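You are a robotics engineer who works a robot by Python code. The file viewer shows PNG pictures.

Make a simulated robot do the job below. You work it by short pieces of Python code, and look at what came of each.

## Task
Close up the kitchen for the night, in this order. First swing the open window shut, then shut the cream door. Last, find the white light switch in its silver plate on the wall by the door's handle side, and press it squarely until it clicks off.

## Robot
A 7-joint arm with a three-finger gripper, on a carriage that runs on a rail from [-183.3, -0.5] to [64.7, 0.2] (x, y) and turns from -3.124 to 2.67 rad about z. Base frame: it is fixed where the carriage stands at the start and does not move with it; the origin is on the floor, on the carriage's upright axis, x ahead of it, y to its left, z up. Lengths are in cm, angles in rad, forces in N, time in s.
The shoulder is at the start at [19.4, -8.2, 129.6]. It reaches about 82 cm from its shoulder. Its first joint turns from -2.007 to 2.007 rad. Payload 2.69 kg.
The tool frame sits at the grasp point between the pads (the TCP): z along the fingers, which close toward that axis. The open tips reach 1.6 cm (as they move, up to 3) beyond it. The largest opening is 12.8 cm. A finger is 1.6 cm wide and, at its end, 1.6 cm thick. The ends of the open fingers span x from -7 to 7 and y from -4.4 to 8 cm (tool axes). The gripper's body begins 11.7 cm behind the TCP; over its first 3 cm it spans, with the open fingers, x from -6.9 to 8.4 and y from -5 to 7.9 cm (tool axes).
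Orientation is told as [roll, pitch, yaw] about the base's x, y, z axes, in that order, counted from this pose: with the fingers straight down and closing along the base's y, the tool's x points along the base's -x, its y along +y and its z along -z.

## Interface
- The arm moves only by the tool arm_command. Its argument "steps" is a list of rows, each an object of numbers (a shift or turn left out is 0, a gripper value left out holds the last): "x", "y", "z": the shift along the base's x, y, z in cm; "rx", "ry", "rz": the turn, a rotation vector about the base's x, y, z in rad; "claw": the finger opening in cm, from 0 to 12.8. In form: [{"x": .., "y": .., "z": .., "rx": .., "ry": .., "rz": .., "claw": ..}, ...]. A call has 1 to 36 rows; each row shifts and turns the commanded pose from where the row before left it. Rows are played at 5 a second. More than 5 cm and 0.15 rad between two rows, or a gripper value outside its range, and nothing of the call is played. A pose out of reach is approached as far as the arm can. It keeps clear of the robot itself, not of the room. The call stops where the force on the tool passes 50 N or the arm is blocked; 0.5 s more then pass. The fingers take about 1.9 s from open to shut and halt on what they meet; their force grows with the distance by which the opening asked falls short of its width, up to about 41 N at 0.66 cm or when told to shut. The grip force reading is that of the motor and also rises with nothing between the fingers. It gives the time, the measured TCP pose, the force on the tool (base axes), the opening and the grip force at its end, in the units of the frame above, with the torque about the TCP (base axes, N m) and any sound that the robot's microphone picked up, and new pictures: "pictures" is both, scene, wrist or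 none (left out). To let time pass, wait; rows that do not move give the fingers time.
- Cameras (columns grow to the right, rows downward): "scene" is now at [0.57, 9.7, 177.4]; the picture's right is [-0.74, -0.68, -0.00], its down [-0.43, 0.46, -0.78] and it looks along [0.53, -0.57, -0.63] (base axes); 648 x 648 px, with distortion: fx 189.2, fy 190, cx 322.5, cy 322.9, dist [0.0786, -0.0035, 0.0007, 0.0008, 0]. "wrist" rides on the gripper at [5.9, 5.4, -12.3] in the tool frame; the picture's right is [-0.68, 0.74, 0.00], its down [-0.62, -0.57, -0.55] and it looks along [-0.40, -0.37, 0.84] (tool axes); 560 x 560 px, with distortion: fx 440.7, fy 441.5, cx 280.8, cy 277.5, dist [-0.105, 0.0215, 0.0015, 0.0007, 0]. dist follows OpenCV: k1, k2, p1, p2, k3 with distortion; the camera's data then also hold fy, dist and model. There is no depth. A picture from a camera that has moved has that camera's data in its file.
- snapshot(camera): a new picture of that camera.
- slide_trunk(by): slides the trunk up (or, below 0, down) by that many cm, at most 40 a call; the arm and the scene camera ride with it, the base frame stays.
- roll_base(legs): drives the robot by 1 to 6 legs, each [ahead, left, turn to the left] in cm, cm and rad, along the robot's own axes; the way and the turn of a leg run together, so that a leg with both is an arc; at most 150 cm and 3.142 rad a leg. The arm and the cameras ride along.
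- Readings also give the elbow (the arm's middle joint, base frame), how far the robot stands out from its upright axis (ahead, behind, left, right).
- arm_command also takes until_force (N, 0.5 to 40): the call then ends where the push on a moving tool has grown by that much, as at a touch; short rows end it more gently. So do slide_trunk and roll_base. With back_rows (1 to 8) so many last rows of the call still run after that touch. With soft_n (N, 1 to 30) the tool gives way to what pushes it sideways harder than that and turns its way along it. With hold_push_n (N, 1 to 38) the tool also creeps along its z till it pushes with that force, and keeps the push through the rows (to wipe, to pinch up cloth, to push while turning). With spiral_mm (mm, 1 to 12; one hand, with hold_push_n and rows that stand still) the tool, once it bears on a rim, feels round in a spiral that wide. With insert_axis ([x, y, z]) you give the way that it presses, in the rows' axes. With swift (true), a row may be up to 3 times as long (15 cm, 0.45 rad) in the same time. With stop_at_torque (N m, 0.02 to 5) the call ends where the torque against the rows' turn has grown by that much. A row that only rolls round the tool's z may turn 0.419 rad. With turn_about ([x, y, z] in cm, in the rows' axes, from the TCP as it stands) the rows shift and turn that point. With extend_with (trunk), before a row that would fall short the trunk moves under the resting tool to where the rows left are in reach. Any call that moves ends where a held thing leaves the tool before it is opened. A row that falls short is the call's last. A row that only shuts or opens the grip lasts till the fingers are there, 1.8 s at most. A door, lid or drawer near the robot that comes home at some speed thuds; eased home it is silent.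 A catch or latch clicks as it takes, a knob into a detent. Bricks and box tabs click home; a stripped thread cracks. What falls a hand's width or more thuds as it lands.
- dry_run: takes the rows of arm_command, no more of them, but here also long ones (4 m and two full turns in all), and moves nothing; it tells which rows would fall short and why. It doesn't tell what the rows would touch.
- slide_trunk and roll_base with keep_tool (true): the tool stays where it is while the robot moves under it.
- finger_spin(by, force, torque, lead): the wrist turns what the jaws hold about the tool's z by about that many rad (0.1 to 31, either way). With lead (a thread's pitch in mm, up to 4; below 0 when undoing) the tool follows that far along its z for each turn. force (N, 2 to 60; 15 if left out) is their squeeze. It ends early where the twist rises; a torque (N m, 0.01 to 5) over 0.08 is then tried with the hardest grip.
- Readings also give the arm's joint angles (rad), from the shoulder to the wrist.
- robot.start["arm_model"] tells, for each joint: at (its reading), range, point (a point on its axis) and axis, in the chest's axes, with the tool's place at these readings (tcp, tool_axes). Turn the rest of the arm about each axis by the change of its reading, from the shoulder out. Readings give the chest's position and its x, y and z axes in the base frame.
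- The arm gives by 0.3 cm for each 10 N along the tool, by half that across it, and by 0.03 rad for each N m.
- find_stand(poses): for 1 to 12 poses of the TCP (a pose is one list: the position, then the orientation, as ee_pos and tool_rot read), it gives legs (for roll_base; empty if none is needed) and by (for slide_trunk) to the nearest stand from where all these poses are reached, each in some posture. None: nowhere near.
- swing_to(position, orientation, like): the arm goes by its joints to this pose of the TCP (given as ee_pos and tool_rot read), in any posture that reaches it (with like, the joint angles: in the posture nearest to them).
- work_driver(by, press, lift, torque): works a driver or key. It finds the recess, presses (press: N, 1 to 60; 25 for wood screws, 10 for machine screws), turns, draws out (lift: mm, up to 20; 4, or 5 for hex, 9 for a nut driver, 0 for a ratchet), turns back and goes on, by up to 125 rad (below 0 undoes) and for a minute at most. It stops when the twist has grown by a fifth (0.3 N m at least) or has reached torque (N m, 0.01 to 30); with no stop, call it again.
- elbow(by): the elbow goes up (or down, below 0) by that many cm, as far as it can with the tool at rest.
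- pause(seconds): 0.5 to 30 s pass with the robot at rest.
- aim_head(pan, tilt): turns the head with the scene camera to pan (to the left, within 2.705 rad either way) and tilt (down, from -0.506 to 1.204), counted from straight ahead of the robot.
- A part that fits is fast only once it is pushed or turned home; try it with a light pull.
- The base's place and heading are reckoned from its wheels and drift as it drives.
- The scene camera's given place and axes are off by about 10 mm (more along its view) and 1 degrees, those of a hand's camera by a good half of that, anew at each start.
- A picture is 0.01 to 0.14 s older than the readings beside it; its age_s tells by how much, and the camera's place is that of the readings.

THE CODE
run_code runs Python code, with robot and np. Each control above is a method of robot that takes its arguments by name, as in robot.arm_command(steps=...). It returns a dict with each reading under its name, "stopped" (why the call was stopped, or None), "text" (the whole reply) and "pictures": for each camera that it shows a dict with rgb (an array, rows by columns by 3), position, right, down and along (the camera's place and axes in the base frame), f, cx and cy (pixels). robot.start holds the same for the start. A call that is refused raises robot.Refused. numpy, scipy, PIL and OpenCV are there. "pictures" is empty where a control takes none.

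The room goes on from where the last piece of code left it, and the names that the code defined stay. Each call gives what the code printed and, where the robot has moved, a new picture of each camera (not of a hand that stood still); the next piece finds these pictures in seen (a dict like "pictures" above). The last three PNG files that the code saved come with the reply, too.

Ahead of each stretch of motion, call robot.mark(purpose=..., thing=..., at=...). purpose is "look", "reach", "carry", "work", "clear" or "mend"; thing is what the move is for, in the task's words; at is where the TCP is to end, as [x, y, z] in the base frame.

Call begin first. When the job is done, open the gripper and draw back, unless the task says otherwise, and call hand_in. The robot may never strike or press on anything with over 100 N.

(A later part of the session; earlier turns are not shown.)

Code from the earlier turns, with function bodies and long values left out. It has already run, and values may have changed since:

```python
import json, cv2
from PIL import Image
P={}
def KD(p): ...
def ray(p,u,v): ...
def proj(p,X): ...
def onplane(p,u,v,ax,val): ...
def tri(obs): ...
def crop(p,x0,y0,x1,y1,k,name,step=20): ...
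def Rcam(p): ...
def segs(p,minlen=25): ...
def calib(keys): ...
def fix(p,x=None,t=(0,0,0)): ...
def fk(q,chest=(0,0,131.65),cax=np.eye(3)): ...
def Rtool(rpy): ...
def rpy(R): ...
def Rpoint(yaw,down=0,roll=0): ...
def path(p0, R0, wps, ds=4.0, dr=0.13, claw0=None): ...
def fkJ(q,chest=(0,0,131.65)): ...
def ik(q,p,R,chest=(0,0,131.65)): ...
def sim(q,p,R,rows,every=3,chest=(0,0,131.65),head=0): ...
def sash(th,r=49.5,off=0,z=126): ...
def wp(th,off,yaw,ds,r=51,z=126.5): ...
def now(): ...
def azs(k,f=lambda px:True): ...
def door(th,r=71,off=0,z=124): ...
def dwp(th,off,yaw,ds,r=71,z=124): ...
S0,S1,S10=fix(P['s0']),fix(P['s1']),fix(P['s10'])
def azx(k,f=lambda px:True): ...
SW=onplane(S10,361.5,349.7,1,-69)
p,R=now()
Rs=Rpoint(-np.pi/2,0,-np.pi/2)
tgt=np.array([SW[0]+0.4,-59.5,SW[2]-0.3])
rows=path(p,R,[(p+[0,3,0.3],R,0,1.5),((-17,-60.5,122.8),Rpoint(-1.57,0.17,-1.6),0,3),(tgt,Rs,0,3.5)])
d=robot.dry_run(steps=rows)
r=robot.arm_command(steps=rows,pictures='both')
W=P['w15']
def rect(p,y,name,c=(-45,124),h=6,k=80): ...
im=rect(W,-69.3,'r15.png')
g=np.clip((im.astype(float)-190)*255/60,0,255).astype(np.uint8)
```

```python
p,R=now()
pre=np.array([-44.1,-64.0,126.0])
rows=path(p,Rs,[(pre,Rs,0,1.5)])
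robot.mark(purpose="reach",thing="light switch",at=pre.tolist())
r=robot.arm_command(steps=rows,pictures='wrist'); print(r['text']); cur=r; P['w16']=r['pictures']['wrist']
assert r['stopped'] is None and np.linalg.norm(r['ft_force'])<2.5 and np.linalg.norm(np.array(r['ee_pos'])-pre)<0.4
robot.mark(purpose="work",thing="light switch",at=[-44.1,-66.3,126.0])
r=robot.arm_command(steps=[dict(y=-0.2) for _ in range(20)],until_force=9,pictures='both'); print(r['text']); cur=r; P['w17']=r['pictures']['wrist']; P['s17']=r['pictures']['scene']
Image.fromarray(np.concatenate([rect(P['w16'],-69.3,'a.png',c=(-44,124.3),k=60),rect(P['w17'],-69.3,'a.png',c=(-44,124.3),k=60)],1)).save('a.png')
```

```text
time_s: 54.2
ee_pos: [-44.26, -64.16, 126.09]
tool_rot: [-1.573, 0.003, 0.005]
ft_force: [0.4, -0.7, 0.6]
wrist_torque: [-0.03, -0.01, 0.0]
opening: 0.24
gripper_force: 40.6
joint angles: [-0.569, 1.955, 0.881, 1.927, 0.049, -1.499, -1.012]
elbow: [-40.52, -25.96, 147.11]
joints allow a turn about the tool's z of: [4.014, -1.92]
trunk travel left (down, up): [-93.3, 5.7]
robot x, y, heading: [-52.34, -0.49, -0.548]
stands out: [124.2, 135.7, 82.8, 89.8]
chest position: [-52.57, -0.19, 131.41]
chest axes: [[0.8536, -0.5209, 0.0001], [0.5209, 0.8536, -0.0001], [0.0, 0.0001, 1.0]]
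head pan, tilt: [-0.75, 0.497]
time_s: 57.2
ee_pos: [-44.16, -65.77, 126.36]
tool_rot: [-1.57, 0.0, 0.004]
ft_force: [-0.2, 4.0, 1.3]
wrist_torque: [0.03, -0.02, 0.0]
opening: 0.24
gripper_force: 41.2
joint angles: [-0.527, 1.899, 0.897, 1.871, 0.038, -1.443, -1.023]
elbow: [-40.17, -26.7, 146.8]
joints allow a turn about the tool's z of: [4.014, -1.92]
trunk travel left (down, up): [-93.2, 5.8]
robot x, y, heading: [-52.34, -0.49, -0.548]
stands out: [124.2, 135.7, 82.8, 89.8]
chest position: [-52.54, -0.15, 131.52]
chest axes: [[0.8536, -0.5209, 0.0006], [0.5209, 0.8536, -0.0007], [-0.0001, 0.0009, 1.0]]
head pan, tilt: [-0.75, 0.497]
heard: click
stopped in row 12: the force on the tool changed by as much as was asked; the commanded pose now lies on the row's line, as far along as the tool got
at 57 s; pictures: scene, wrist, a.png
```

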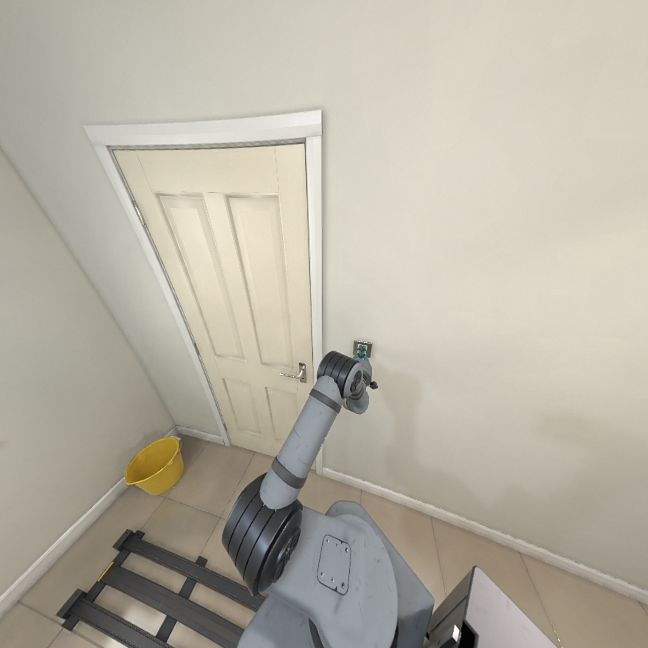

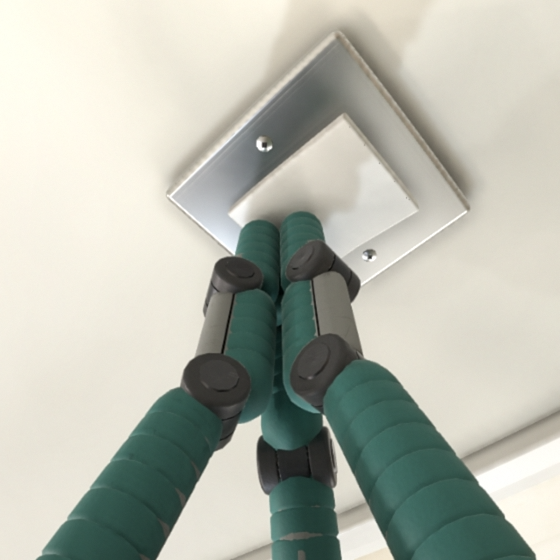

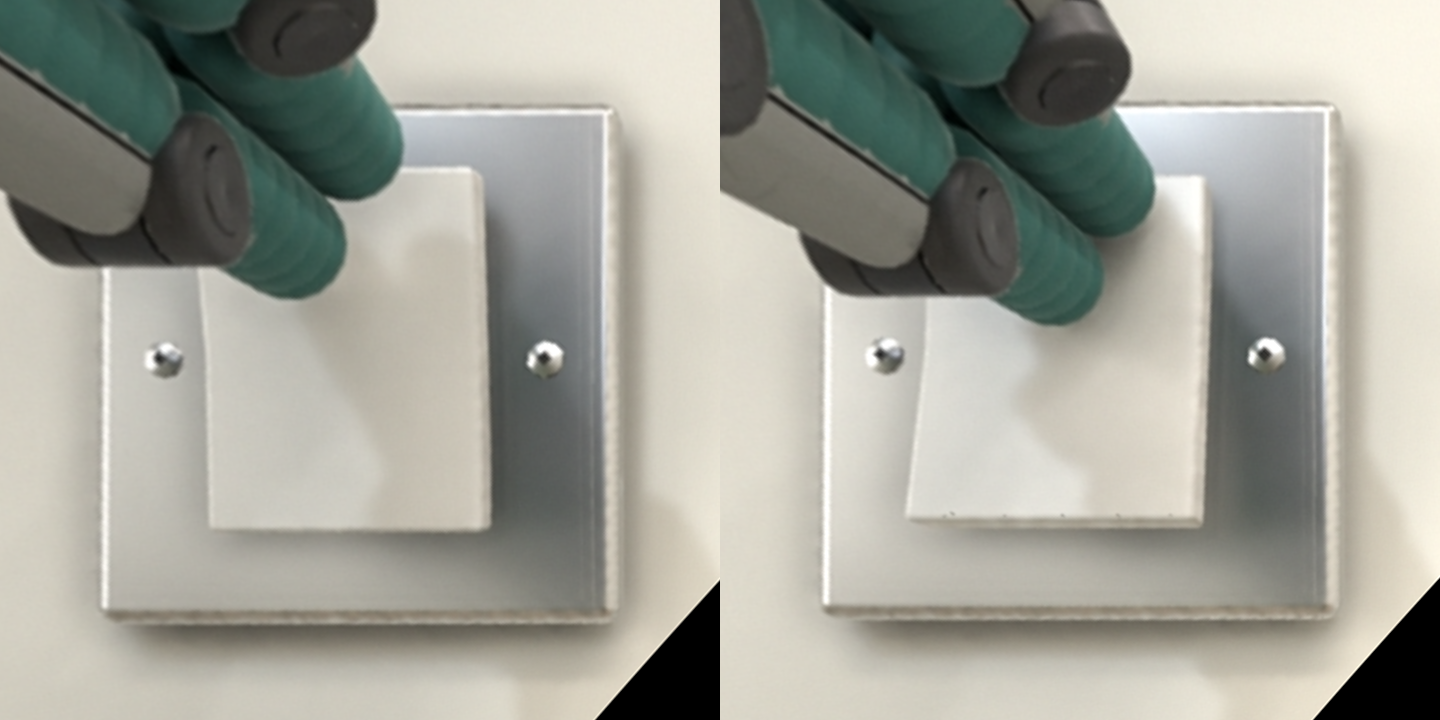

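```python
p,R=now()
end=np.array([-43,-54,126.])
rows=path(p,R,[(p+[0,3,0],R,0,1.5),(end,R,12.8,1.0)],claw0=0)
d=robot.dry_run(steps=rows); print(len(rows),d['text']); assert 'every row' in d['text']
robot.mark(purpose="clear",thing="light switch",at=end.tolist())
r=robot.arm_command(steps=rows,pictures='both'); print(r['text']); cur=r; P['w18']=r['pictures']['wrist']; P['s18']=r['pictures']['scene']
rect(P['w18'],-69.3,'a.png',c=(-44,124.3),k=70)
azx('s18')
print([P[k]['rgb'].mean((0,1)) for k in ('s15','s17','s18')])
```

```text
11 every row is in reach
time_s: 59.8
ee_pos: [-42.95, -54.08, 125.93]
tool_rot: [-1.57, -0.002, -0.001]
ft_force: [0.1, -0.5, 0.0]
wrist_torque: [0.0, -0.01, -0.02]
opening: 12.8
gripper_force: 0.0
joint angles: [-0.702, 2.135, 0.796, 2.3, 0.176, -1.852, -0.963]
elbow: [-41.27, -22.14, 149.13]
joints allow a turn about the tool's z of: [4.014, -2.094]
trunk travel left (down, up): [-93.2, 5.8]
robot x, y, heading: [-52.34, -0.49, -0.548]
stands out: [124.2, 135.7, 82.8, 89.8]
chest position: [-52.56, -0.2, 131.5]
chest axes: [[0.8536, -0.5209, 0.0001], [0.5209, 0.8536, 0.0], [-0.0001, 0.0001, 1.0]]
head pan, tilt: [-0.75, 0.497]
s18
   [205.  46.  62.  61.] 0.34 -7.67
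   [303. 153. 135. 168.] 0.55 0.61
   [133. 163. 232. 154.] 0.31 0.35
   [255. 153. 291. 150.] 0.13 -0.41
   [137. 166. 255. 155.] 0.38 0.49
   [492. 512. 325. 461.] 0.54 0.16
   [235. 438. 279. 452.] 0.19 0.01
   [567. 535. 494. 512.] 0.15 0.34
   [320. 124. 113. 149.] 0.63 0.38
   [318. 467. 344. 475.] 0.11 -0.32
   [334. 466. 378. 480.] 0.18 0.06
   [379. 480. 585. 544.] 0.51 0.07
   [291. 139. 319. 136.] 0.1 1.23
[array([182.19, 177.38, 164.11]), array([182.22, 177.4 , 164.11]), array([182.  , 177.22, 163.99])]
at 60 s; pictures: scene, wrist, a.png
```

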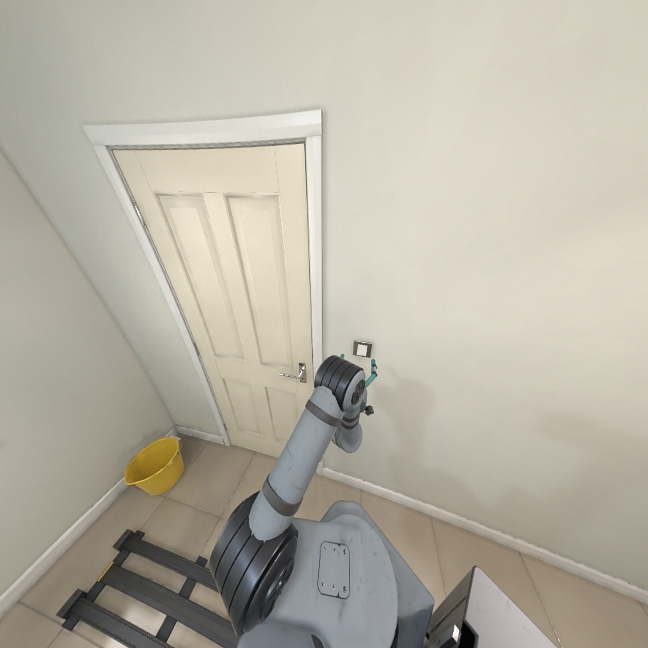

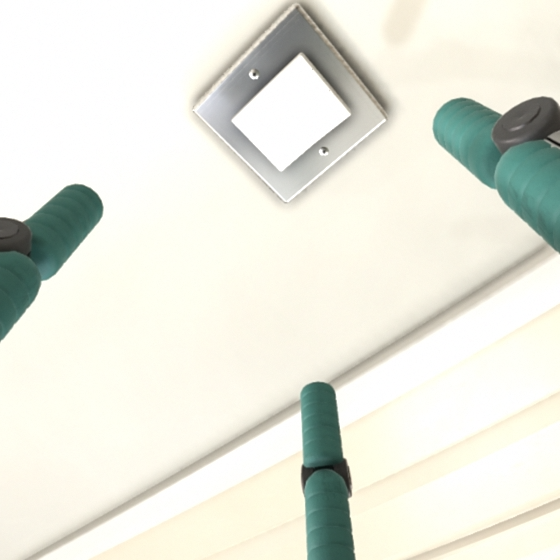

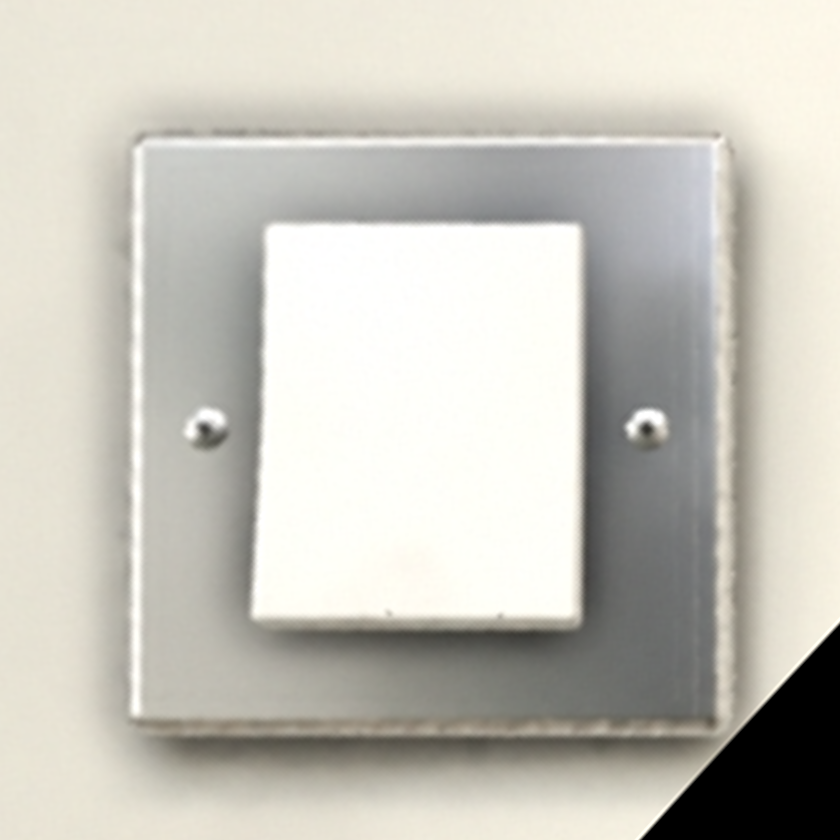

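```python
robot.mark(purpose="look",thing="window",at=cur['ee_pos'])
r=robot.aim_head(pan=0.35,tilt=0.3); cur=r; P['s19']=r['pictures']['scene']
a=np.concatenate([P[k]['rgb'][210:400,160:330] for k in('s9','s19')],1)
Image.fromarray(a).resize((a.shape[1]*4,a.shape[0]*4),Image.BICUBIC).save('win.png')
azs('s19',lambda px:170<min(px[0],px[2]) and max(px[0],px[2])<330 and 300<px[1]<400)
```

```text
[229. 356. 179. 361.] 0.19 0.79
   [305. 358. 269. 362.] 0.18 0.51
   [269. 362. 223. 367.] 0.2 0.98
   [245. 361. 305. 356.] 0.28 -0.17
   [251. 356. 299. 351.] 0.23 0.13
at 61 s; pictures: scene, wrist, win.png
```

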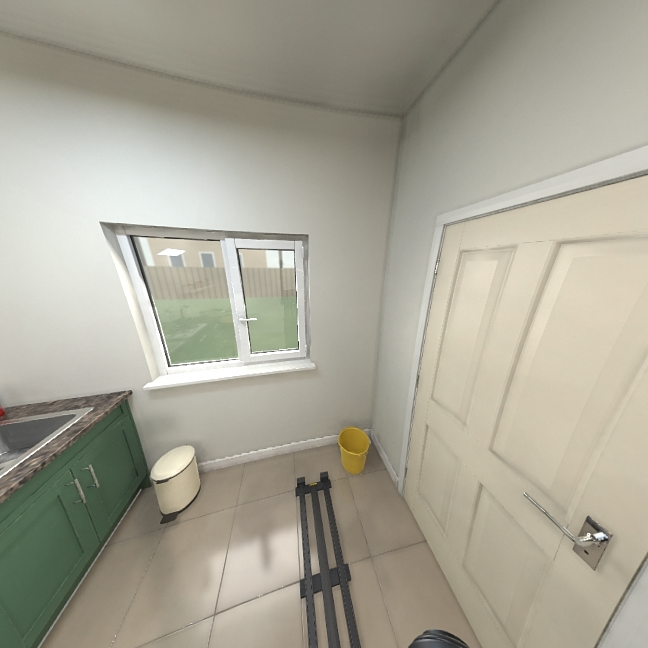

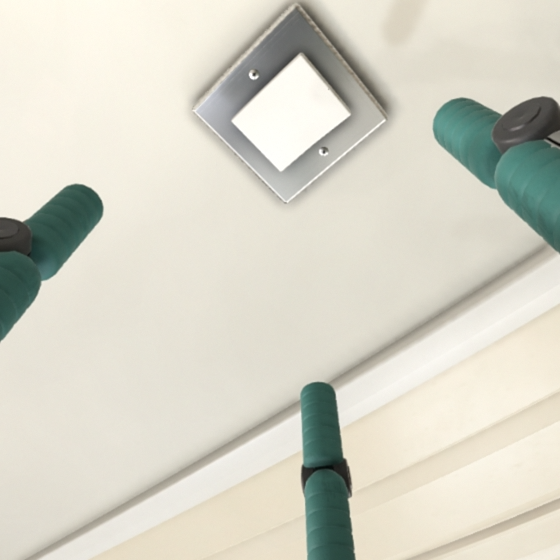

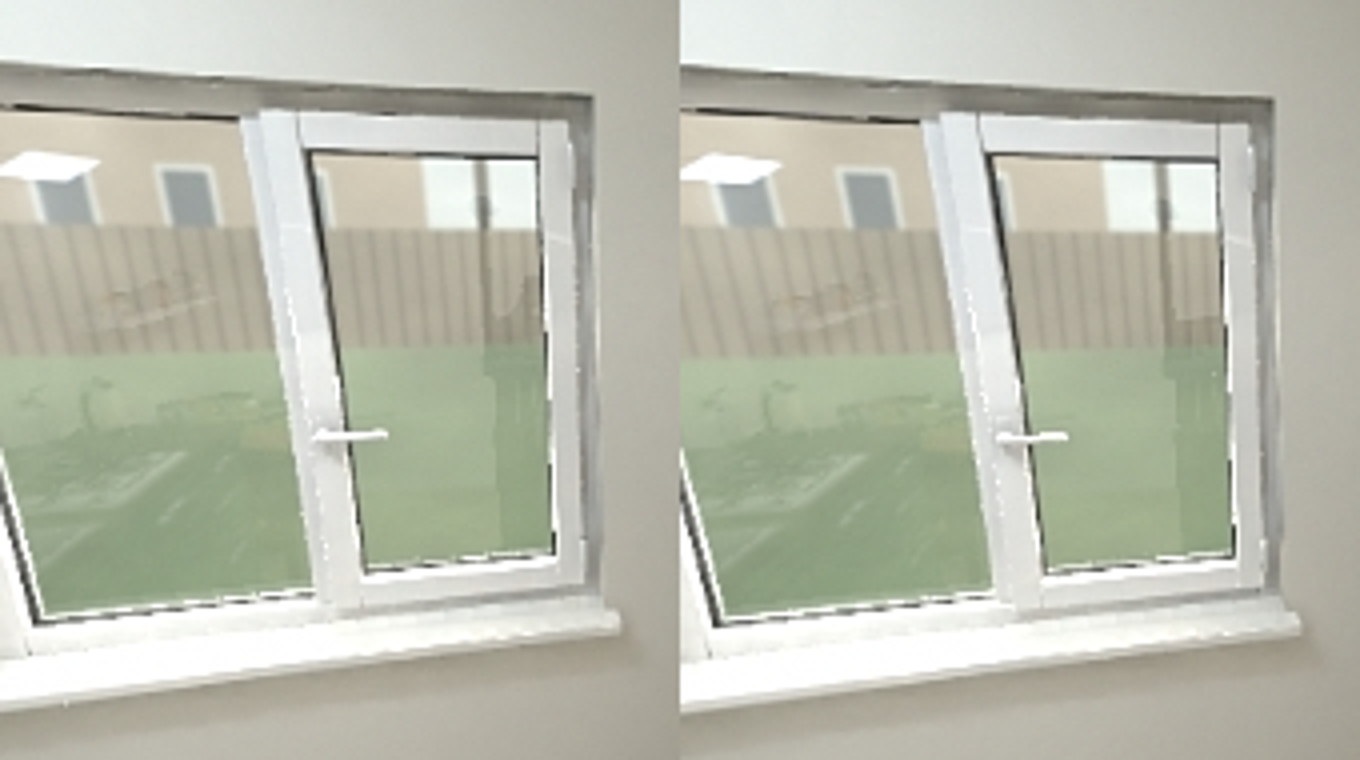

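Request:
hand_in()

```text
Handed in.
```

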